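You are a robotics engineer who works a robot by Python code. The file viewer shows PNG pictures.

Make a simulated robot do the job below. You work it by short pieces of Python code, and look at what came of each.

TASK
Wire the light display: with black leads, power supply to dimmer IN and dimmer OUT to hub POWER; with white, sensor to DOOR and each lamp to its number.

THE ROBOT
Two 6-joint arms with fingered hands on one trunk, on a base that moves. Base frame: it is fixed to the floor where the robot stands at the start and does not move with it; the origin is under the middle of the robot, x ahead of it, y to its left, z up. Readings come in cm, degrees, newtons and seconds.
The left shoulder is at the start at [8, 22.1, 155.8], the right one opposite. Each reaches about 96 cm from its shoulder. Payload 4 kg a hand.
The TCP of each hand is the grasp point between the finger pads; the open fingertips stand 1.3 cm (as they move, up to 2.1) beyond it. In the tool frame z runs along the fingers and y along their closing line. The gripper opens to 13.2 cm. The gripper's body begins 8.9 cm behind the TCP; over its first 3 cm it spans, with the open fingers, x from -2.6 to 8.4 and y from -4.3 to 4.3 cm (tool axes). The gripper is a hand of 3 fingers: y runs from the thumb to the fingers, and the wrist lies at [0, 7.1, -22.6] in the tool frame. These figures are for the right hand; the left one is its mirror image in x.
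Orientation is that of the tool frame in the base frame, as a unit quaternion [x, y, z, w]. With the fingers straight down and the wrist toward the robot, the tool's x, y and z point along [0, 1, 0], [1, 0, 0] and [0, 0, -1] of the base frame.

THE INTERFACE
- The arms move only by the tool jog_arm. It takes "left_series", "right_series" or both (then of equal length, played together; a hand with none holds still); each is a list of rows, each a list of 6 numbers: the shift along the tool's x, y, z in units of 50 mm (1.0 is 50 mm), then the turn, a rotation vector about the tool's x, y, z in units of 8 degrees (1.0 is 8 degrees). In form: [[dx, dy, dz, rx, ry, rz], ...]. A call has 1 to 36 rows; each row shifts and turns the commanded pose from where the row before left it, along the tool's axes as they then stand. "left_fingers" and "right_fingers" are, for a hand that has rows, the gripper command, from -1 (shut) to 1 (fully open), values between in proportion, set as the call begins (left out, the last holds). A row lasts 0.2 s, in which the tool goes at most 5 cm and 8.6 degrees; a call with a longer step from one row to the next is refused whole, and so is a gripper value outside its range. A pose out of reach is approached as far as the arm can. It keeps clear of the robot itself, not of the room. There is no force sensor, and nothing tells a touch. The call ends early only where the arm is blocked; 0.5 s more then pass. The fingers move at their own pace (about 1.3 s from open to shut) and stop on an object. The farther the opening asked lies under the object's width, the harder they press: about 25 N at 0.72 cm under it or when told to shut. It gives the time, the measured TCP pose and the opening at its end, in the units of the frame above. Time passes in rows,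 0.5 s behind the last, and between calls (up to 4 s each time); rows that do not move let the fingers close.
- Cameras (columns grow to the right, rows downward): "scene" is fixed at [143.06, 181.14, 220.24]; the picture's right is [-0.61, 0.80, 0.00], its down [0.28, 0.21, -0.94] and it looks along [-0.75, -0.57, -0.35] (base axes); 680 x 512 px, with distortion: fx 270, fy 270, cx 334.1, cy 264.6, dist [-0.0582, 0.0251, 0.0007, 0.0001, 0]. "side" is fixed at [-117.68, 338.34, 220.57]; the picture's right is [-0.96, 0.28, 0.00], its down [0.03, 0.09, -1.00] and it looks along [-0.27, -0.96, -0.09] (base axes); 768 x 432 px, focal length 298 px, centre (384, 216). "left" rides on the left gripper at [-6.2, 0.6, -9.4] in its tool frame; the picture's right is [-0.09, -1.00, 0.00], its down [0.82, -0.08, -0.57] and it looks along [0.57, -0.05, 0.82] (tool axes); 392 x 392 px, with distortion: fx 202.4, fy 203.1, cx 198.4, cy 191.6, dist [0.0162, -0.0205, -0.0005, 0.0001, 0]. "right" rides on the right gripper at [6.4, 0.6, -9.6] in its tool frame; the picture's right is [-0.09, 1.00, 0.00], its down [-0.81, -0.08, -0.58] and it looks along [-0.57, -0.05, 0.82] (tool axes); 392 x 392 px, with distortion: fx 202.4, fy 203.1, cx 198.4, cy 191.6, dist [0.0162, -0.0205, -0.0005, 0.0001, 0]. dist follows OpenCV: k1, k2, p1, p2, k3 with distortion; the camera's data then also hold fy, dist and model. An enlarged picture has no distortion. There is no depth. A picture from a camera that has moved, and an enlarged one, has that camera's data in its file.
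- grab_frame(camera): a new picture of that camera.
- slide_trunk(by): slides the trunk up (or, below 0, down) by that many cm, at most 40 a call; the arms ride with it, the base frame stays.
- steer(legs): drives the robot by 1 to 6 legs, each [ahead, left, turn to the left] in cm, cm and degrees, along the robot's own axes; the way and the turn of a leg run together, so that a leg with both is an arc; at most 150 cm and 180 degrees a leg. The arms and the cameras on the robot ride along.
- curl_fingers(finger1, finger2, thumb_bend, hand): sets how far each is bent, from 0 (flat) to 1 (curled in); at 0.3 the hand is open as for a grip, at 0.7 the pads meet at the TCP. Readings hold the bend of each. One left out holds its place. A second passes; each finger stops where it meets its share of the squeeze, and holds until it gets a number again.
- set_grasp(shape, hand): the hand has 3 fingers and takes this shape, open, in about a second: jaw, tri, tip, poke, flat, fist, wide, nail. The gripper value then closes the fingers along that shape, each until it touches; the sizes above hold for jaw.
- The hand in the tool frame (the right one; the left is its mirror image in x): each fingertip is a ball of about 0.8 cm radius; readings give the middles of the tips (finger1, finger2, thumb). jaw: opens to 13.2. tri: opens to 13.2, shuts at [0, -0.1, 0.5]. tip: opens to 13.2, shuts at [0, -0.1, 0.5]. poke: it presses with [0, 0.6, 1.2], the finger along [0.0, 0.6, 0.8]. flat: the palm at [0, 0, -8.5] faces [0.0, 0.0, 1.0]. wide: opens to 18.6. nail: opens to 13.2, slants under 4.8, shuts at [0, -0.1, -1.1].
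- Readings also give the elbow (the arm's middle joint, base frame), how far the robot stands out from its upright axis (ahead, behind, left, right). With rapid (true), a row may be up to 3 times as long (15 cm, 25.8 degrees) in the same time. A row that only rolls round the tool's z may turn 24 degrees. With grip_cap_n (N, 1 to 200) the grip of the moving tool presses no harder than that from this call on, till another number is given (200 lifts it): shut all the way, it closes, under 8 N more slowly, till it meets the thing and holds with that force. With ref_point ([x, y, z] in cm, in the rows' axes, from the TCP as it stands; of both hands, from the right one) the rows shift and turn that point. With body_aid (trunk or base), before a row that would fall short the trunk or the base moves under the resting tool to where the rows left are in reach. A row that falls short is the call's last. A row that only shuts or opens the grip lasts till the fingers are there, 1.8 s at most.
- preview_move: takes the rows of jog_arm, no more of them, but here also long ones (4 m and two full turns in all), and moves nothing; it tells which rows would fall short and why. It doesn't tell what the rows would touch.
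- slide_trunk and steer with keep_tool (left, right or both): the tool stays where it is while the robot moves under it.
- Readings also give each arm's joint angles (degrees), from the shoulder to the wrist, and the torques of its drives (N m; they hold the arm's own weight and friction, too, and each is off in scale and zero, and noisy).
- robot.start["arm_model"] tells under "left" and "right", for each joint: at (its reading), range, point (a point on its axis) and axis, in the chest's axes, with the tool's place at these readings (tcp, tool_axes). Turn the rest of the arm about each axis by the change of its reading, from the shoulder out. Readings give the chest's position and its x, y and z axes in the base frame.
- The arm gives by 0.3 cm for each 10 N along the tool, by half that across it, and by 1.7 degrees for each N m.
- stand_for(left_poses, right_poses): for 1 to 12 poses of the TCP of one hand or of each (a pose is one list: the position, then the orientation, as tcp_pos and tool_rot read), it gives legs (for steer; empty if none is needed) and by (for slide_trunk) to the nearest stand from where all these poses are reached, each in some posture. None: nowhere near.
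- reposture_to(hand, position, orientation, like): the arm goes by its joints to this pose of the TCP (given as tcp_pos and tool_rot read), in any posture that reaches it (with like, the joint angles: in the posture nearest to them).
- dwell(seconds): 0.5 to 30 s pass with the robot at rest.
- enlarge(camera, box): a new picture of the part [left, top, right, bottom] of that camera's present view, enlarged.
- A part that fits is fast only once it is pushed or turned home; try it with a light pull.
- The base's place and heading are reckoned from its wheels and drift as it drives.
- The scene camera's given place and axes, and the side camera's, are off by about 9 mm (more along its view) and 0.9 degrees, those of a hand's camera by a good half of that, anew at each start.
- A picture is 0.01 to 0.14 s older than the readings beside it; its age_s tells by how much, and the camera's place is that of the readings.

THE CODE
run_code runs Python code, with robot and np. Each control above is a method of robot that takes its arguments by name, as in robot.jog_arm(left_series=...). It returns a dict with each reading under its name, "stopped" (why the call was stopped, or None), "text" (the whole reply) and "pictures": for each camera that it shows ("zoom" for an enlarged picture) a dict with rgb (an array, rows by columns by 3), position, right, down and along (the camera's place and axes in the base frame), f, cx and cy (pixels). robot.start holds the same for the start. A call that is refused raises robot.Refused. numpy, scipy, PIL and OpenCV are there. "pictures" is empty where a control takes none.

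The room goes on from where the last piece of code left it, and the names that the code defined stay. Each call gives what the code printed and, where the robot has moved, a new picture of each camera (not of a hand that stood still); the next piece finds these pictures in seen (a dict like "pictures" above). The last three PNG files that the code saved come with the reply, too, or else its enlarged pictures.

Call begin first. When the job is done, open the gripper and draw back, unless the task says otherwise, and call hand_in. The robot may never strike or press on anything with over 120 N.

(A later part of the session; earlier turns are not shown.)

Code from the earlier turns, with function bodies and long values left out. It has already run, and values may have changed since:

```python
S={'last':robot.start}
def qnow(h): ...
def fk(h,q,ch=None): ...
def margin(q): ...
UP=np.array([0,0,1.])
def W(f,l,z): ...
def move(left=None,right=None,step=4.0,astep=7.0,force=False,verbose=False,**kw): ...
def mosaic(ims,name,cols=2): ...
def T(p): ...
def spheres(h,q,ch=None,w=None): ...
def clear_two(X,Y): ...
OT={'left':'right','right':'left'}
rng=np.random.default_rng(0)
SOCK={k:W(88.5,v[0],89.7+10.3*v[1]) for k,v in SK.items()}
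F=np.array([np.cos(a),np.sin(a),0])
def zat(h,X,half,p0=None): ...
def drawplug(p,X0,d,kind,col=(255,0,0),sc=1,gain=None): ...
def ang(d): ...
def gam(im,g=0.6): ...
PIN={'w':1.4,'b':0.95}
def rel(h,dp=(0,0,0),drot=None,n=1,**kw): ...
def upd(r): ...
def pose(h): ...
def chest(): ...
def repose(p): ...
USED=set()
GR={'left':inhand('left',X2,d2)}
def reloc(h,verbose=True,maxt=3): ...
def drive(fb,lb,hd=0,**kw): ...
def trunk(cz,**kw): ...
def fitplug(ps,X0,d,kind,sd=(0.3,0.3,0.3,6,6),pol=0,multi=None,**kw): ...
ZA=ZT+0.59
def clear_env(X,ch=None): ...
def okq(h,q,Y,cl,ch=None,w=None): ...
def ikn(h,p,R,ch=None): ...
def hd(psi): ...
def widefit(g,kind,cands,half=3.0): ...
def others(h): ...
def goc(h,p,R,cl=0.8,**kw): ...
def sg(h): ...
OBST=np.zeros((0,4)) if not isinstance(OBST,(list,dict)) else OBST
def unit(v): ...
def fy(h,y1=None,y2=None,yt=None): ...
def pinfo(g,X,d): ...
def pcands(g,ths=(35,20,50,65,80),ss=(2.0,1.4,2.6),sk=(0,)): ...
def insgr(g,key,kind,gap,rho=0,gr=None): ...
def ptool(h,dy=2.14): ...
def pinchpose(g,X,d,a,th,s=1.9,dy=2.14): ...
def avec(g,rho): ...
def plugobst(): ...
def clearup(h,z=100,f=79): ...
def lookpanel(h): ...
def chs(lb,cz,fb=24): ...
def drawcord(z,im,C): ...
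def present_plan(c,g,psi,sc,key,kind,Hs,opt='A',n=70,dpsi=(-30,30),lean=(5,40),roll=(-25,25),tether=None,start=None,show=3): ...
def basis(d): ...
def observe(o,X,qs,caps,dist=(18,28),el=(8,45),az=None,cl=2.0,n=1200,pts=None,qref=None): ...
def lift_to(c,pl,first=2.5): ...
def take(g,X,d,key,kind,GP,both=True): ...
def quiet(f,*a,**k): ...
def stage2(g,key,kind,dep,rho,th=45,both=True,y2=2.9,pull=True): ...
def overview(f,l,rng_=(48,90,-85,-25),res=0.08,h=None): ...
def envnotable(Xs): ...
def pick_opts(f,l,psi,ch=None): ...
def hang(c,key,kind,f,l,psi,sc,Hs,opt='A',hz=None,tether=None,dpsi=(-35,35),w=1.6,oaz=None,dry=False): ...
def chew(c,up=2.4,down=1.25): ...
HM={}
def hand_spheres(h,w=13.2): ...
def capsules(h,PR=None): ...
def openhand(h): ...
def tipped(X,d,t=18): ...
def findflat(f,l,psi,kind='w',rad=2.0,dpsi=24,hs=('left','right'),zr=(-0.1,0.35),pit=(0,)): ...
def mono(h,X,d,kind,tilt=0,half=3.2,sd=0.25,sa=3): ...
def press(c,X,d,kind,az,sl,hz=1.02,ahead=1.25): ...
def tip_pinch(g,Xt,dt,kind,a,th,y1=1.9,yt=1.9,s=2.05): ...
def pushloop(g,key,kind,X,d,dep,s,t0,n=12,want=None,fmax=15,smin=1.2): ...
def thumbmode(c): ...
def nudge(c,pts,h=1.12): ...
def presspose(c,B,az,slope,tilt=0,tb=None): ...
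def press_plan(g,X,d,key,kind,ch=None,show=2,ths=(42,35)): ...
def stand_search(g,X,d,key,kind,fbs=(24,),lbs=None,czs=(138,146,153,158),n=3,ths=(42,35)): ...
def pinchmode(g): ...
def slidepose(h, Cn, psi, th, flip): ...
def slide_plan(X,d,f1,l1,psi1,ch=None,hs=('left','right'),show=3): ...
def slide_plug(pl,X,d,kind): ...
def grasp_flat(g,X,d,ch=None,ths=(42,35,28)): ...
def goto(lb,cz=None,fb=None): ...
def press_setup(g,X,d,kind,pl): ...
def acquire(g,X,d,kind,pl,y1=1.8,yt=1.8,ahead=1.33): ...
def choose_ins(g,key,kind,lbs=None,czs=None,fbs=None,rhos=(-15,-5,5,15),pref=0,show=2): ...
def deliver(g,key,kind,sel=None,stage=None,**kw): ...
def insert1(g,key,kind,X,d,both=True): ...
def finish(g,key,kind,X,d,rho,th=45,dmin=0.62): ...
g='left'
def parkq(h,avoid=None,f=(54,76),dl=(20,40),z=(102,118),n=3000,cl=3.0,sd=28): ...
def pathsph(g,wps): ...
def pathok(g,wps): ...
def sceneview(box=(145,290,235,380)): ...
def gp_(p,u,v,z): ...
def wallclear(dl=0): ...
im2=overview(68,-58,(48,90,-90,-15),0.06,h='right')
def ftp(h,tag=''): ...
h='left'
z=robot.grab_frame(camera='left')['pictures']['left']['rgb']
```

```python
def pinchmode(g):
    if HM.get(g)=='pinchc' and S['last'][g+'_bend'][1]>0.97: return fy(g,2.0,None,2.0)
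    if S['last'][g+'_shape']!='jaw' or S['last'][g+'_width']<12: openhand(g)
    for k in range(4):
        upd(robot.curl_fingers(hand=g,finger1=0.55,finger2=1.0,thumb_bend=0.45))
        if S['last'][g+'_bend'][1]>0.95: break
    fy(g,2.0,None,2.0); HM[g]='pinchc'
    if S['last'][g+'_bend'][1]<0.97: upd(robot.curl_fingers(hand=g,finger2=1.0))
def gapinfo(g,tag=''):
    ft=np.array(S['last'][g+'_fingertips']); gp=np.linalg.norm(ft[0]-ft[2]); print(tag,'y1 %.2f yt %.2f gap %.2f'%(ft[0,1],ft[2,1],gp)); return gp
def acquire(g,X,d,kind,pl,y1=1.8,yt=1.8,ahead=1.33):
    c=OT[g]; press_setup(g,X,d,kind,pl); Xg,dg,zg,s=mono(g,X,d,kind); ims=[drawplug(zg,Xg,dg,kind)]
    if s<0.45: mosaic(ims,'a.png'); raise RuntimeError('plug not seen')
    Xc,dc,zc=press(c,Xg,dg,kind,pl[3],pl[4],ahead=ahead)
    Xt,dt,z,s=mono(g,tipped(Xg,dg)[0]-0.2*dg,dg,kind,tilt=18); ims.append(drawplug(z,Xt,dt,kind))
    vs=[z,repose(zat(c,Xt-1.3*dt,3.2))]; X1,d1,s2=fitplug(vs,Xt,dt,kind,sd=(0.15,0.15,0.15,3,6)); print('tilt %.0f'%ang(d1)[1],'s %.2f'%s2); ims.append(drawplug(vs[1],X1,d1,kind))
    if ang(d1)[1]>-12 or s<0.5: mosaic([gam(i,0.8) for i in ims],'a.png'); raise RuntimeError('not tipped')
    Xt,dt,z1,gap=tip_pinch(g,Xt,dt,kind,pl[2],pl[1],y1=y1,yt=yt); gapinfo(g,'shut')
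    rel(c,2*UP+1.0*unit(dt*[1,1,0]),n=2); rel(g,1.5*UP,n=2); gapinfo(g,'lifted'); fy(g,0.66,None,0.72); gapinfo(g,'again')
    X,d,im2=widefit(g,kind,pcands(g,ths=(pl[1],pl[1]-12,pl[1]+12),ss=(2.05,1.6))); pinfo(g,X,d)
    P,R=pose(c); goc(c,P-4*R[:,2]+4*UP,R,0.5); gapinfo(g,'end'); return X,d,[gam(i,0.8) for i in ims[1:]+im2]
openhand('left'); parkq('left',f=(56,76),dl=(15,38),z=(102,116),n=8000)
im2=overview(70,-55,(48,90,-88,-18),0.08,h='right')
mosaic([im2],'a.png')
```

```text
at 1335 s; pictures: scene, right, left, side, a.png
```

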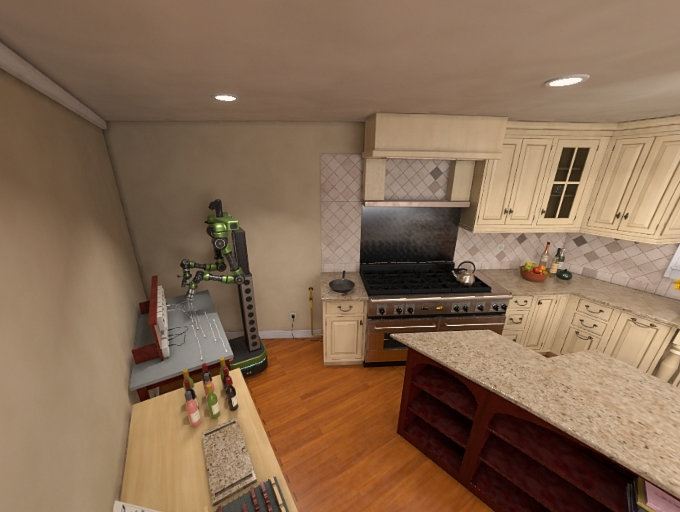

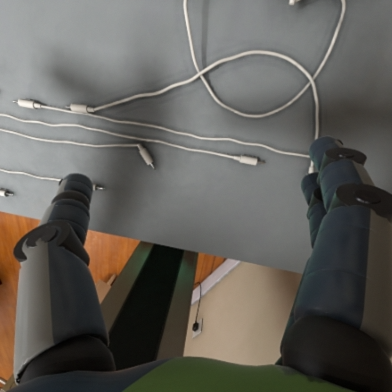

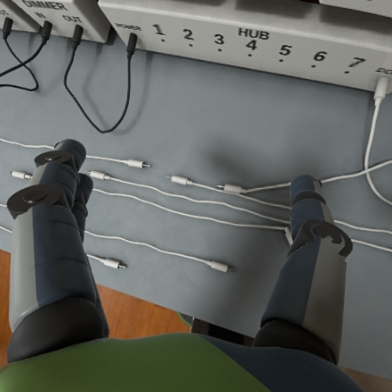

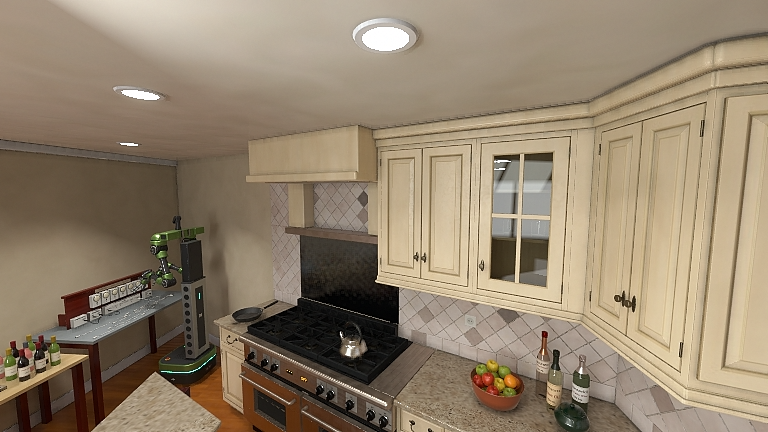

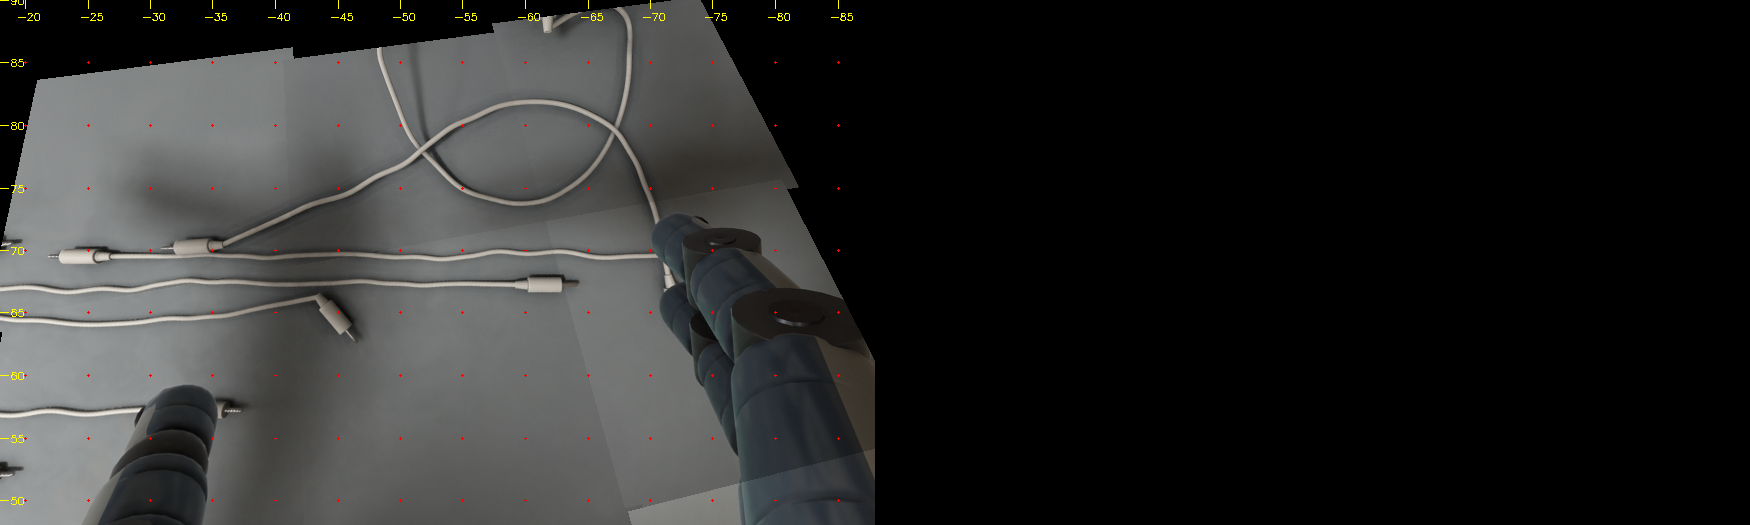

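```python
U0=set(USED); HM0=dict(HM); GR0=dict(GR)
e1,u,e3,PC=ptool('left'); dd=np.cos(np.radians(42))*e1+np.sin(np.radians(42))*e3; GR['left']=(PC+2.05*dd,dd); HM['left']='pinchc'
for nb in (('H5',),('H7',),('H5','H7')):
    USED.clear(); USED.update(nb); ob=np.array(plugobst()); row=[]
    for rho in (-45,-35,-25,-15,-5,5,15,25):
        ch=chs(-40,138,27); q1=ikn('left',*insgr('left','H6','w',-0.9,rho),ch); q2=ikn('left',*pinchpose('left',SOCK['H6'],F,avec('left',rho),45,3.1,1.75),ch)
        row.append((rho,round(clear_two(spheres('left',q1,ch,2.0),ob),1),round(clear_two(spheres('left',q2,ch,2.0),ob),1),round(clear_two(spheres('left',q2,ch,3.4),ob),1),int(q1[4])))
    print(nb,[tuple(map(float,r)) for r in row])
USED.clear(); USED.update(U0); HM.clear(); HM.update(HM0); GR.clear(); GR.update(GR0)
```

```text
('H5',) [(-45.0, 1.6, 1.7, 1.6, -57.0), (-35.0, 1.4, 1.4, 1.3, -53.0), (-25.0, 1.2, 1.3, 1.1, -49.0), (-15.0, 0.9, 1.2, 1.0, -43.0), (-5.0, 0.6, 1.1, 1.0, -38.0), (5.0, 0.4, 1.1, 1.1, -33.0), (15.0, 0.4, 1.2, 1.2, -28.0), (25.0, 0.7, 1.4, 1.5, -25.0)]
('H7',) [(-45.0, -0.7, -0.7, -0.8, -57.0), (-35.0, -1.3, -0.9, -1.0, -53.0), (-25.0, -0.7, -0.4, -0.5, -49.0), (-15.0, 0.0, 0.3, 0.2, -43.0), (-5.0, 0.7, 1.0, 0.8, -38.0), (5.0, 0.9, 1.0, 0.9, -33.0), (15.0, 1.0, 1.2, 1.1, -28.0), (25.0, 1.3, 1.4, 1.4, -25.0)]
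('H5', 'H7') [(-45.0, -0.7, -0.7, -0.8, -57.0), (-35.0, -1.3, -0.9, -1.0, -53.0), (-25.0, -0.7, -0.4, -0.5, -49.0), (-15.0, 0.0, 0.3, 0.2, -43.0), (-5.0, 0.6, 1.0, 0.8, -38.0), (5.0, 0.4, 1.0, 0.9, -33.0), (15.0, 0.4, 1.2, 1.1, -28.0), (25.0, 0.7, 1.4, 1.4, -25.0)]
at 1335 s; pictures: none, as the robot has not moved
```

```python
key='L2'; g='right'; c='left'; kind='w'
X0,d0,ims=findflat(70.2,-31.8,92,rad=1.2,dpsi=12); print(T(X0),ang(d0))
out=stand_search(g,X0,d0,key,kind,fbs=(27,),lbs=(-39,-32,-25,-18),czs=(150,156))
e1,u,e3,PC=ptool(g); dd=np.cos(np.radians(42))*e1+np.sin(np.radians(42))*e3; GR[g]=(PC+2.05*dd,dd); HM0=dict(HM); HM[g]='pinchc'
CI=choose_ins(g,key,kind,lbs=(-25,-18,-11,-4),rhos=(-25,-15,-5,5,15),czs=(144,150,156),show=8); HM.clear(); HM.update(HM0)
mosaic(ims,'a.png')
```

```text
find3 [1.22, 0.96, 0.81] fit [ 70.14 -32.37  85.43] [96.49 -1.2 ] 0.58 vs pred [-0.06 -0.57 -0.12]
[ 70.14 -32.37  85.43] [96.49 -1.2 ]
right grasp stands 3 with press 3
 13.2 (27, -39, 156) th 42 [-20.  15.  55.  46. -99.  29.] | az 321 sl 52 [ 11.  -2.  74.  51. -89.  18.] two 2.9 env 2.1 arm 11.8 cross 36
 12.3 (27, -32, 156) th 42 [ -11.   12.   60.   42. -106.   24.] | az 306 sl 52 [ -1.   5.  65.  50. -90.  15.] two 3.1 env 2.1 arm 11.0 cross 36
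 11.1 (27, -39, 150) th 42 [ -21.    7.   77.   44. -104.   32.] | az 336 sl 52 [ 11. -14.  96.  53. -83.  35.] two 2.8 env 2.1 arm 11.5 cross 35
ins fb 27 lb -4 cz 150 rho -15 [-35.   4.  97.  -8. -42. 134.] plugs 9.1 env 3.2
ins fb 27 lb -4 cz 144 rho -5 [-32.   3. 107.   2. -46. 133.] plugs 9.0 env 3.6
ins fb 27 lb -4 cz 144 rho 5 [-28.   1. 108.  12. -40. 131.] plugs 8.7 env 3.5
ins fb 27 lb -4 cz 150 rho -5 [-32.   2.  99.   2. -36. 132.] plugs 9.0 env 3.6
ins fb 27 lb -4 cz 150 rho -25 [-38.   6.  94. -17. -47. 135.] plugs 8.8 env 2.8
ins fb 27 lb -4 cz 144 rho -15 [-35.   5. 105.  -7. -51. 132.] plugs 9.1 env 3.2
ins fb 27 lb -11 cz 144 rho -25 [-45.  15.  93. -22. -56. 139.] plugs 8.8 env 2.2
ins fb 27 lb -4 cz 144 rho -25 [-38.   8. 102. -15. -56. 131.] plugs 8.8 env 2.7
at 1335 s; pictures: a.png
```

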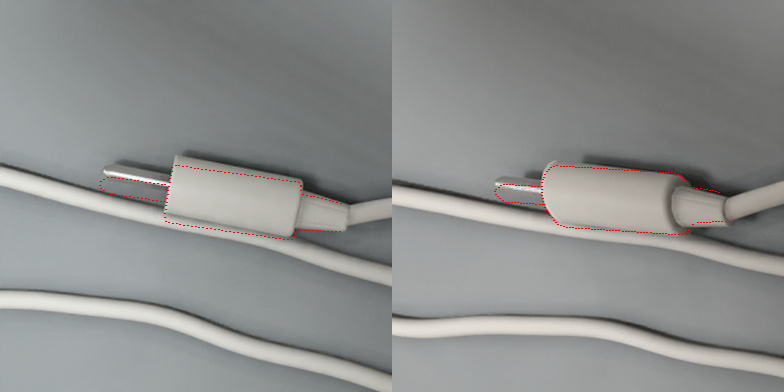

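```python
X0,d0,z,s=mono('right',W(70.3,-32.3,ZA),hd(92),kind)
goto(-38,156,27)
PL=press_plan(g,X0,d0,key,kind)
X,d,ims=acquire(g,X0,d0,kind,PL[0])
mosaic(ims,'a.png')
```

```text
right mono [ 70.25 -32.45  85.55] [93.5  0. ] 0.62
stand (array([ 26.94, -38.22, 156.1 ]), np.float64(-0.8706282593722244))
reloc poor right 0
right th 42 [-18.  13.  57.  46. -98.  30.] | press az 318 slope 52 [  9.  -1.  72.  51. -89.  17.] two 2.9 env 2.1 arm 11.8 cross 36
right th 42 [-18.  13.  57.  46. -98.  30.] | press az 318 slope 40 [ 14.  -1.  66.  58. -88.   1.] two 2.9 env 1.4 arm 13.9 cross 38
right mono [ 70.17 -32.22  85.55] [92.93  0.  ] 0.66
left mono [ 70.29 -32.34  85.55] [93.16  0.  ] 0.72
left mono [ 70.19 -32.35  85.55] [92.87  0.  ] 0.68
press F [ 1.4 -0.8 -4.8] ball h 1.30
right mono [ 70.16 -32.16  85.51] [ 93.51 -18.  ] 0.66
tilt -14 s 0.70
right mono [ 70.18 -32.14  85.51] [ 95.07 -18.  ] 0.75
ball h [1.18 1.44]
gap 2.34
shut y1 1.08 yt -0.95 gap 2.34
lifted y1 1.08 yt -0.95 gap 2.34
again y1 0.85 yt -1.12 gap 2.26
held [ 2.13 -0.81  1.59] [ 0.76 -0.38  0.53] 0.59 [np.float64(0.59), np.float64(0.59), np.float64(0.59), np.float64(0.59), np.float64(0.58)] [-5.15  2.76  3.88 -1.93 -1.04  0.03 -2.07  1.22  0.07]
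s [5.15 1.93 2.07] r [4.76 1.04 1.22] out 0.05 theta 32 skew 4 gap 2.26
end y1 1.20 yt -0.88 gap 2.41
at 1362 s; pictures: scene, right, left, side, a.png
```

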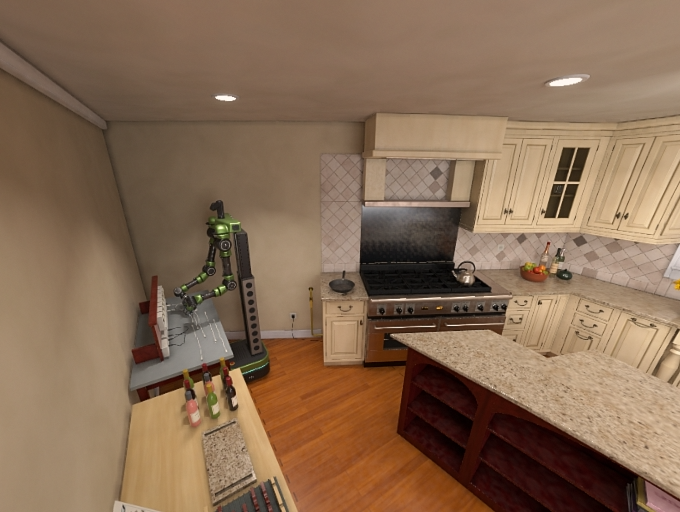

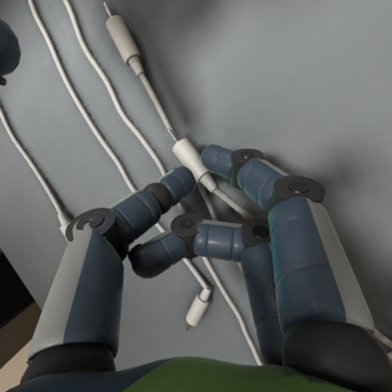

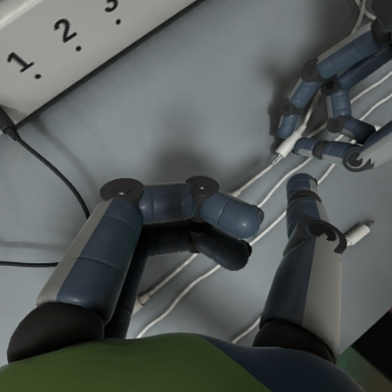

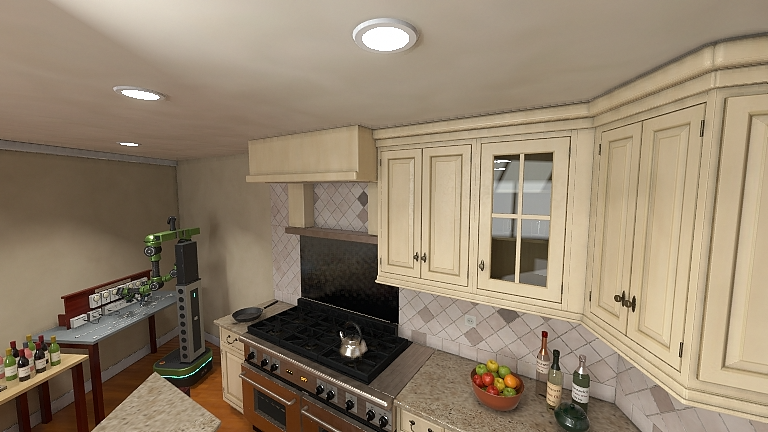

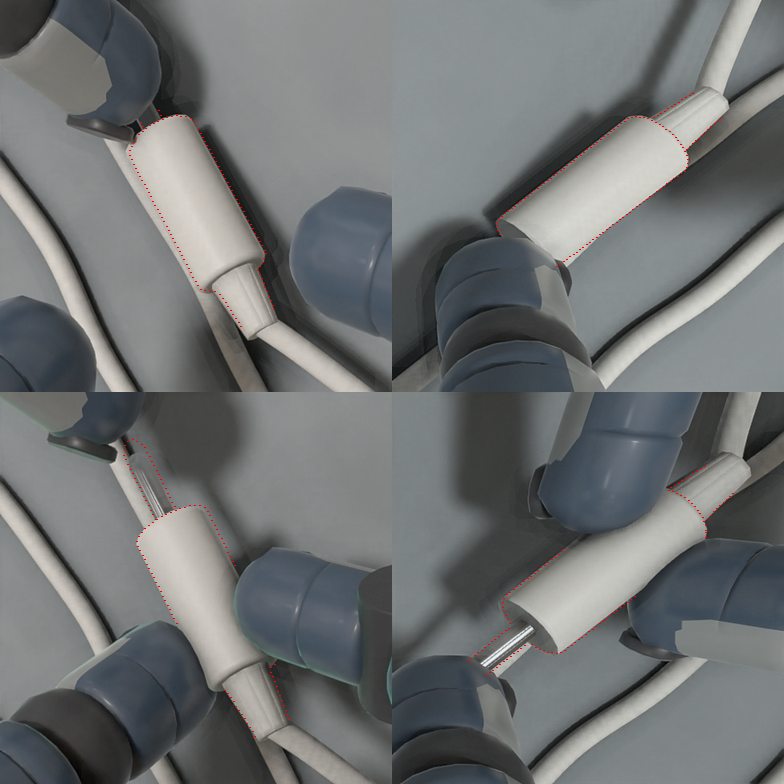

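```python
def sweepclear(lb,fb=None,cz=None):
    cur=T(chest()[0]); fb=cur[0] if fb is None else fb; cz=cur[2] if cz is None else cz; out={}
    for h in ('left','right'):
        w=9
        for t in np.linspace(0,1,8):
            ch=chs(cur[1]+t*(lb-cur[1]),cur[2]+t*(cz-cur[2]),cur[0]+t*(fb-cur[0])); Xs=spheres(h,qnow(h),ch); w=min(w,clear_env(Xs,ch),clear_two(Xs,np.array(OBST)))
        out[h]=round(float(w),1)
    return out
clearup(c,102,72); openhand(c)
P,R=pose(g); move(**{g:[(P+3*UP,R),(W(70.5,-32,96),R)]},step=1.5); gapinfo(g)
print(sweepclear(-4),T(pose(c)[0]))
if min(sweepclear(-4).values())>2.5:
    drive(27,-21,0); gapinfo(g); im=[sceneview()]; mosaic(im,'a.png')
```

```text
y1 1.20 yt -0.88 gap 2.41
{'left': 4.6, 'right': 6.4} [ 72.04 -22.52 101.87]
stand (array([ 26.87, -21.15, 155.96]), np.float64(-0.729744137835056))
 y1 1.20 yt -0.88 gap 2.41
at 1368 s; pictures: scene, right, left, side, a.png
```

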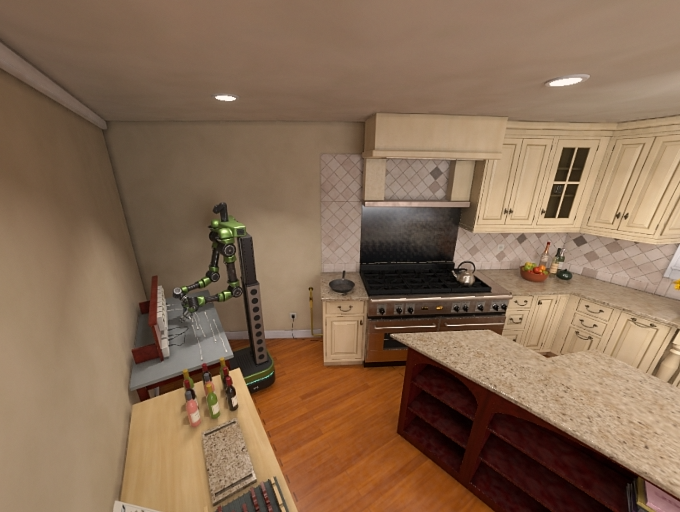

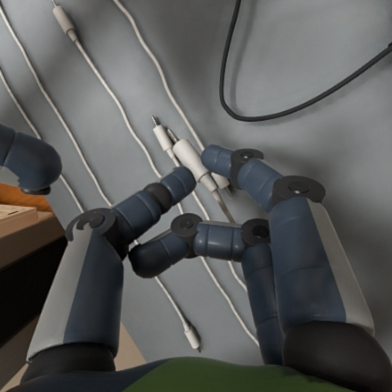

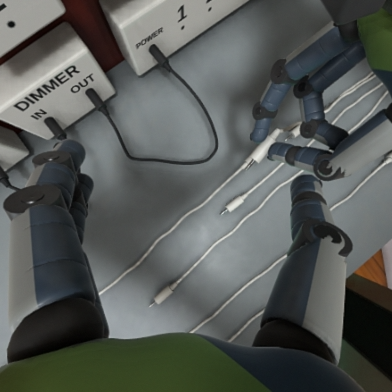

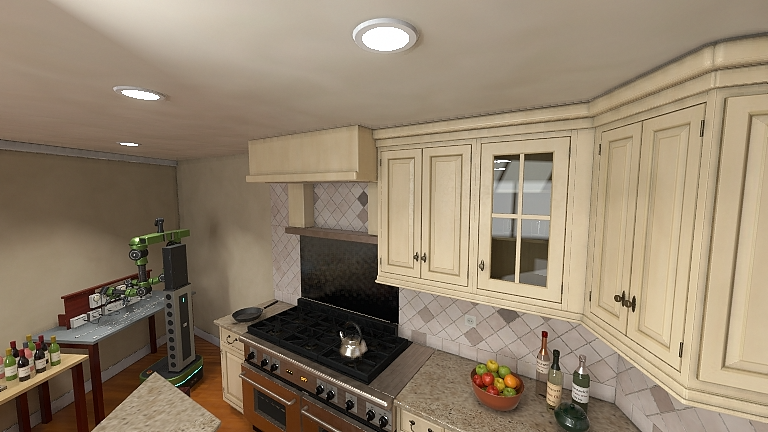

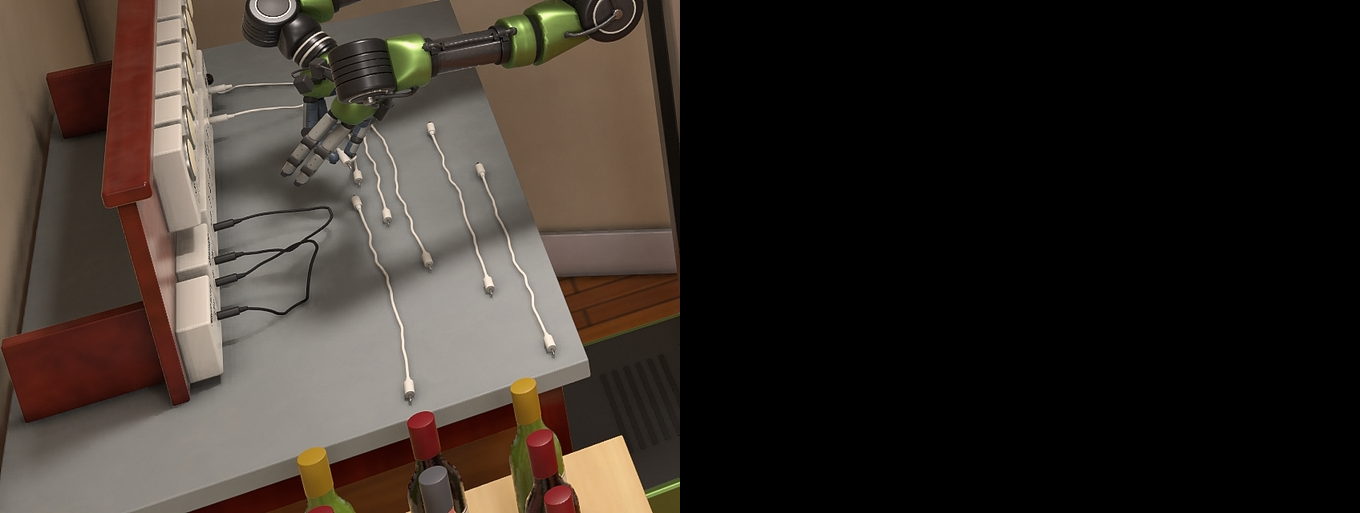

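```python
drive(27,-4,0); gapinfo(g); print(reloc('left',verbose=False))
P,R=pose(g); print(T(P))
parkq(c,f=(60,78),dl=(20,34),z=(104,118),n=8000)
mosaic([sceneview()],'a.png')
```

```text
stand (array([ 27.21,  -3.49, 155.87]), np.float64(-0.5575011842488518))
 y1 1.20 yt -0.88 gap 2.41
True
[70.87  1.97 95.87]
at 1371 s; pictures: scene, right, left, side, a.png
```

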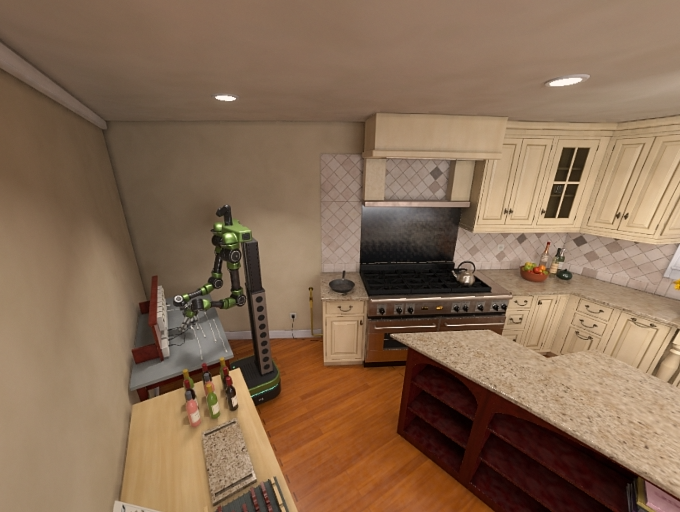

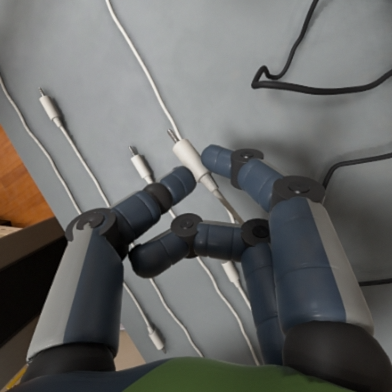

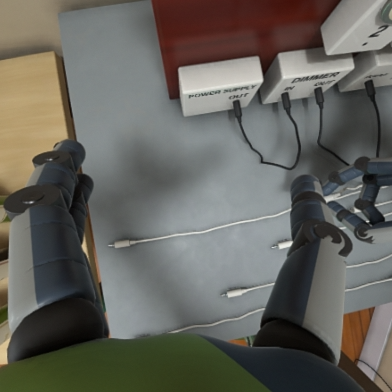

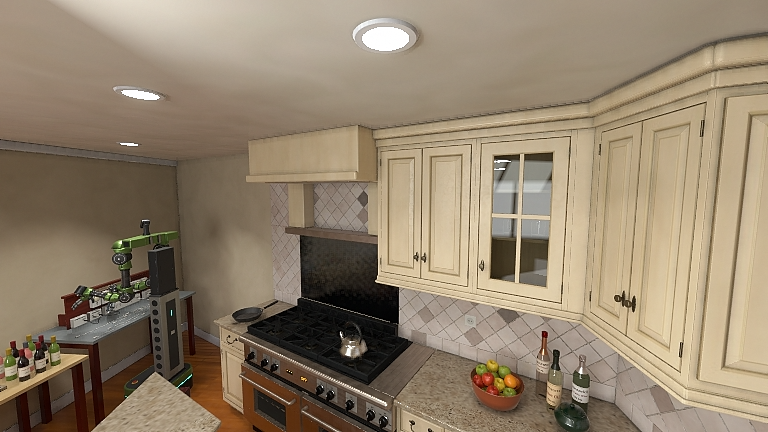

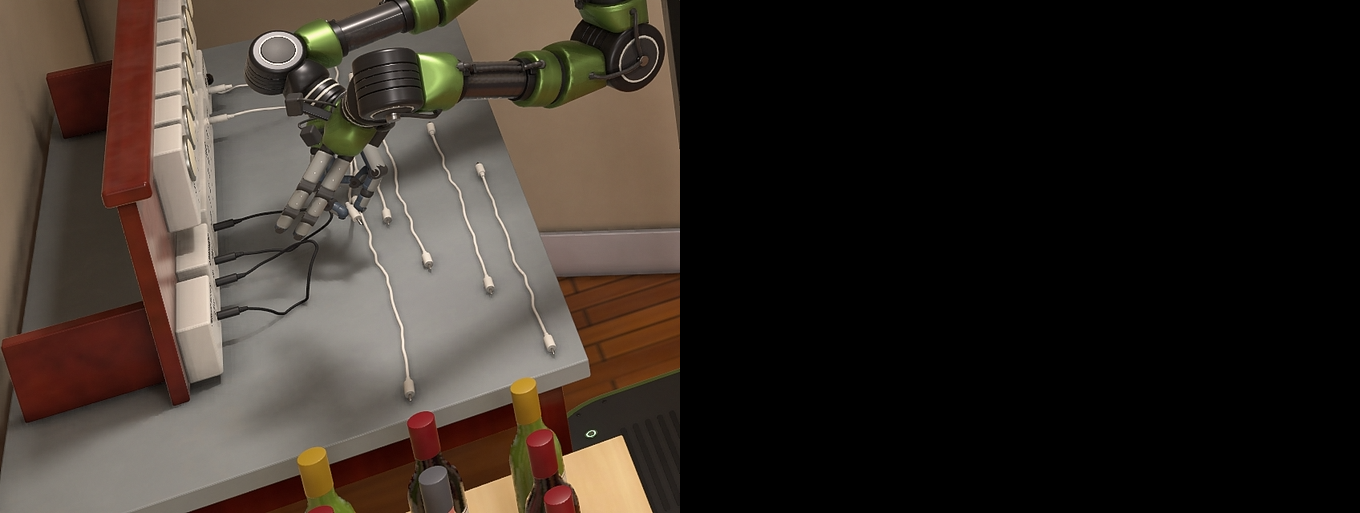

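```python
gapinfo(g)
```

```text
 y1 1.20 yt -0.88 gap 2.41
at 1371 s; pictures: none, as the robot has not moved
```

```python
X,d,rho,ims=deliver(g,key,kind,rhos=(-15,-5,5),czs=(144,150,156),stage=W(74,-1,103)); gapinfo(g)
mosaic(ims,'a.png')
```

```text
ins fb 27 lb -4 cz 150 rho -15 [-33.   9.  97.   0. -55. 131.] plugs 9.1 env 2.2
ins fb 27 lb -4 cz 144 rho -5 [-29.   8. 107.  10. -60. 131.] plugs 9.0 env 2.1
obs 158 [array([ 81.,  23., 101.]), array([ 82.,  22., 103.])]
held [ 1.66 -0.82  1.93] [ 0.56 -0.52  0.64] 0.67 [np.float64(0.67), np.float64(0.67), np.float64(0.67)] [-4.94  2.97  4.16 -2.16 -1.2  -0.05 -1.93  1.17  0.5 ]
s [4.94 2.16 1.93] r [5.11 1.2  1.27] out 0.22 theta 41 skew -5 gap 2.44
tip [-2.73 0.34 -1.08] ang [ 9.4 -12.2] s 0.66 lm [5, 7] slip [ 0.01 0. -0.02] t 1382.5 tip [-1.03 0.09 -0.13] ang [ 0.1 -0.2] s 0.60 lm [3, 7] slip [-0. 0. 0.02] t 1384.1 tip [-0.44 -0. 0.02] ang [-0.2 0.4] s 0.56 lm [5, 7] slip [-0.02 0.02 -0.02] t 1384.9 tip [-0.22 -0. 0.06] ang [-0.3 0.5] s 0.55 lm [5, 7] slip [ 0.02 0. -0.02] t 1385.5 tip [-0.2 -0.01 0.01] ang [-0.3 0.5] s 0.54 lm [5, 7] slip [-0.01 -0. 0.02] t 1386.3
 y1 1.21 yt -0.88 gap 2.44
at 1386 s; pictures: scene, right, left, side, a.png
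```

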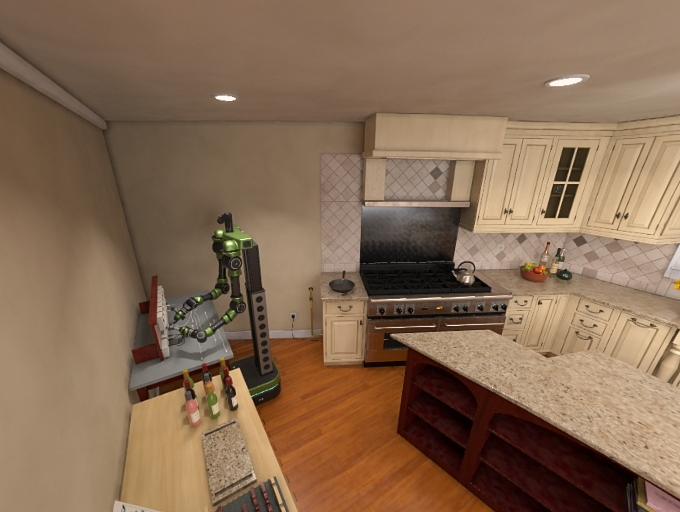

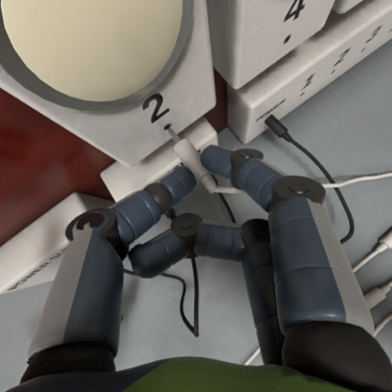

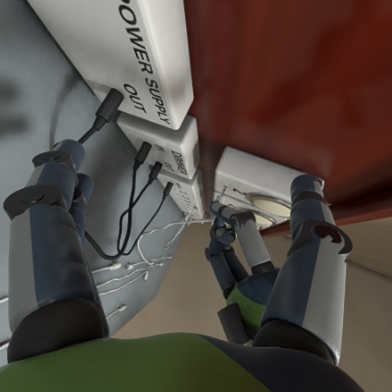

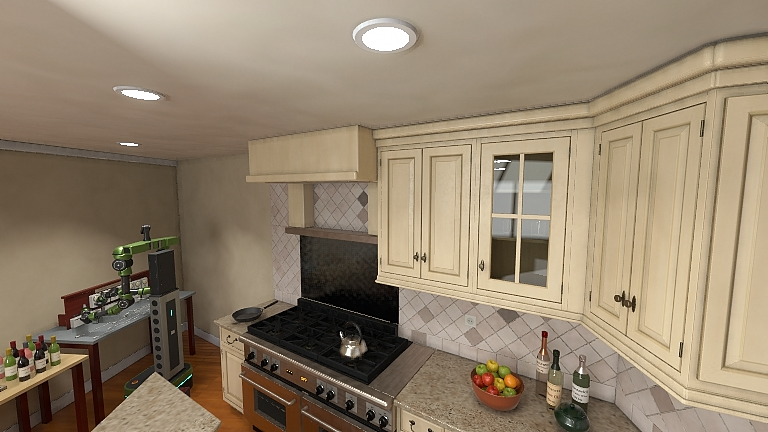

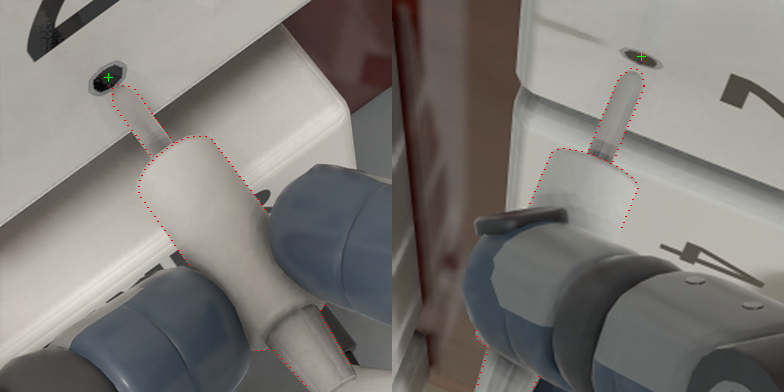

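```python
mosaic([gam(i,0.8) for i in quiet(finish,g,key,kind,X,d,rho)],'a.png')
```

```text
0.20(-0.2,2.8) F -0 s 2.02 0.36(-0.9,0.4) F 1 s 2.00 0.75(-3.9,1.3) F 2 s 1.74 0.82(-1.9,1.3) F -0 s 1.91 0.82(3.2,0.9) F 3 s 1.70 0.81(1.3,1.3) 0.83(1.8,1.1) 0.83(-1.4,0.6) F [ 0.6 -0.1 1. ] 0.89(1.7,0.0) F [ 6.3 -1.1 0.2] 1.29(0.7,-1.3) F [ 4.3 -0.7 2.1] 1.40(0.5,-0.4) F [11.4 -1.3 0.9] pull 1.37(0.7,-0.0) F [-1. -2.5 0.7] 1.37(0.7,-0.5) F [ 7.4 -0.3 2.2] 1.41(0.7,-0.3) F [12.7 -0.3 -0.1] 1.38(0.5,-0.3) F [7. 0. 2.1] 1.41(0.5,0.3) 1.40(-0.0,0.1) DONE ['HD', 'HP', 'IN', 'L2', 'OUT', 'PS', 'SE']
at 1409 s; pictures: scene, right, side, a.png
```

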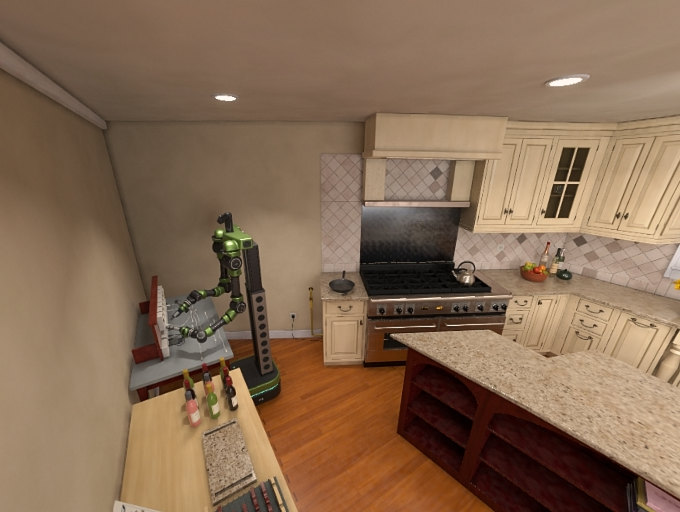

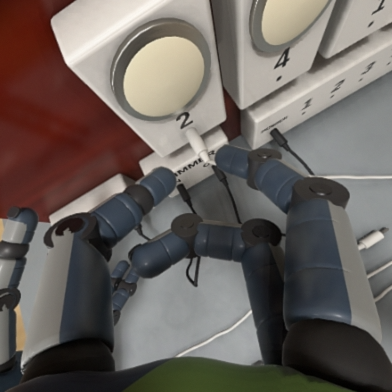

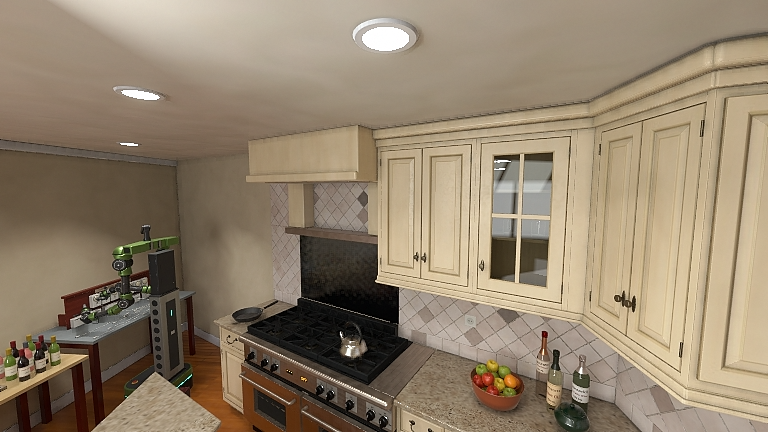

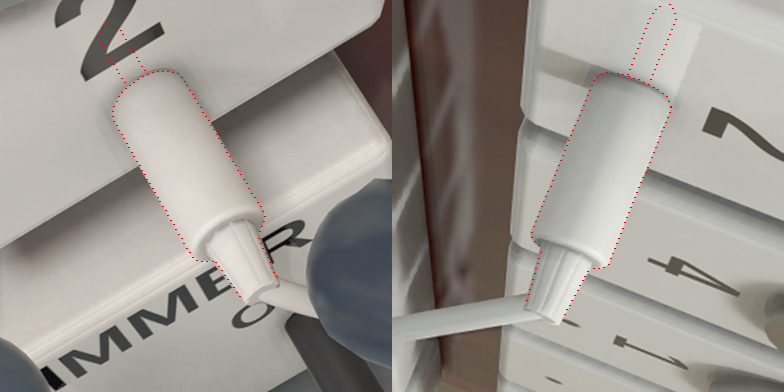

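```python
print(PIN)
clearup(g,110,74); openhand(g); clearup(c,108,74)
print(T(pose(g)[0]),T(pose(c)[0]))
mosaic([sceneview()],'a.png')
```

```text
{'w': 1.4, 'b': 0.95}
clearup goal not clear [ 25.68 -22.94 110.51 113.62 -64.44  84.69] env 0.4 two 4.5
[ 74.2   -1.13 110.14] [ 72.9   31.53 102.08]
at 1414 s; pictures: scene, right, left, side, a.png
```

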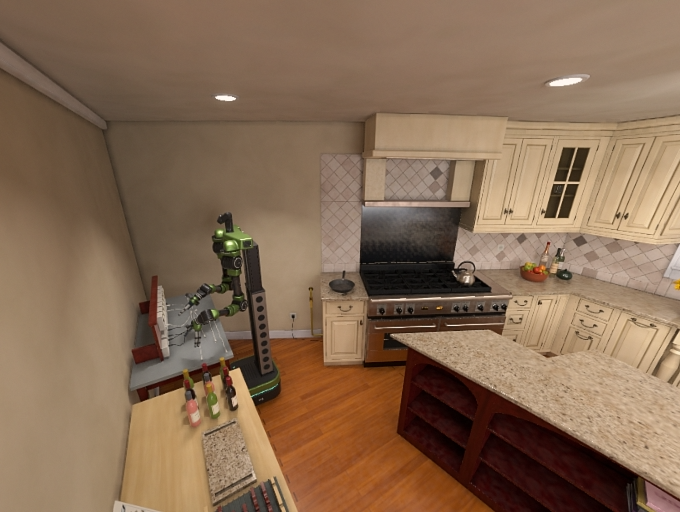

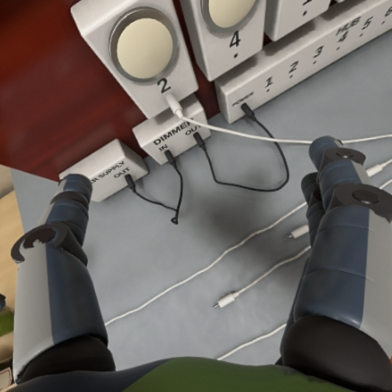

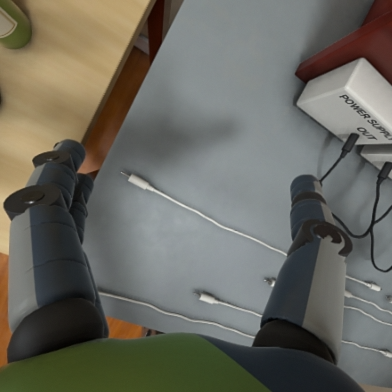

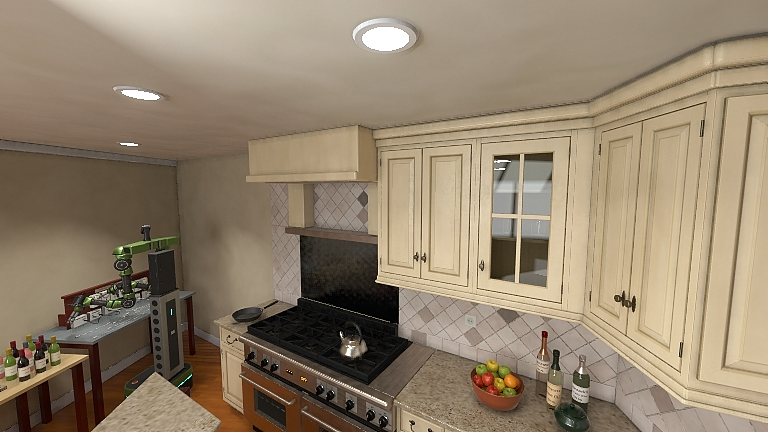

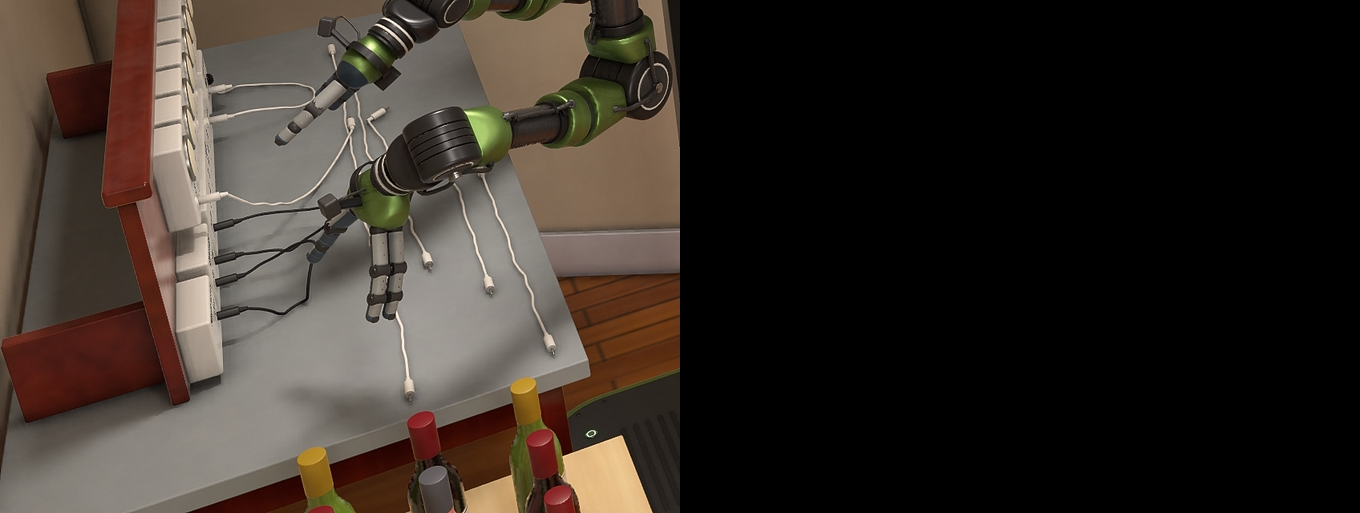

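```python
def travel_ok(h,q,df=0,dz=0,ch=None):
    Xs=spheres(h,q,ch); tt=T(Xs[:,:3]); r=Xs[:,3]; fr=tt[:,0]+r+df; lo=tt[:,2]-r-dz
    return bool(np.all((fr<79)|((lo>102)&(fr<85))) and lo.min()>94)
def tpark(h,lb,df=0,dz=0,n=8000):
    Y=others(h); q0=qnow(h); out=[]; cur=T(chest()[0]); ch1=chs(lb,cur[2]-dz,cur[0]+df)
    for k in range(n):
        q=q0+rng.normal(0,rng.choice([8,16,30]),6)
        if margin(q)<8 or q[4]>-20 or q[2]<15: continue
        p,R=fk(h,q)[:2]; t=T(p); dl=sg(h)*(t[1]-cur[1])
        if not (55<t[0]<78 and 6<dl<30 and 100<t[2]-dz<116): continue
        if travel_ok(h,q,df,dz) and okq(h,q,Y,3,None,13.2) and clear_env(spheres(h,q,ch1),ch1)>3: out.append((np.abs(q-q0).max(),p,R))
        if len(out)>60: break
    for _,p,R in sorted(out,key=lambda x:x[0])[:6]:
        try: return goc(h,p,R,1.0)
        except RuntimeError as e: print(e)
    raise RuntimeError('no tpark')
def goto(lb,cz=None,fb=None):
    cur=T(chest()[0]); fb=cur[0] if fb is None else fb; cz=cz or cur[2]; df=max(0,fb-cur[0])
    if abs(lb-cur[1])<1 and abs(fb-cur[0])<1:
        if abs(cz-cur[2])>1: trunk(cz,keep_tool='both') if cz<cur[2] else trunk(cz)
        return
    if cz>cur[2]+1: trunk(cz)
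    for h in ('left','right'):
        if not travel_ok(h,qnow(h),df) or sweepclear(lb,fb)[h]<2.5 or abs(T(pose(h)[0])[1]-cur[1])>38: tpark(h,lb,df)
    drive(fb,lb,0)
    if cz<cur[2]-1: trunk(cz,keep_tool='both')
    for h in ('right','left'):
        if reloc(h,verbose=False): return
    for h in ('right','left'):
        try: lookpanel(h)
        except RuntimeError as e: print(e); continue
        if reloc(h,verbose=False): return
    print('no reloc')
goto(-38,156,27)
im2=overview(70,-45,(48,90,-82,-12),0.08,h='right')
mosaic([im2],'a.png')
```

```text
stand (array([ 26.79, -38.  , 155.64]), np.float64(-1.4043328158610342))
at 1419 s; pictures: scene, right, left, side, a.png
```

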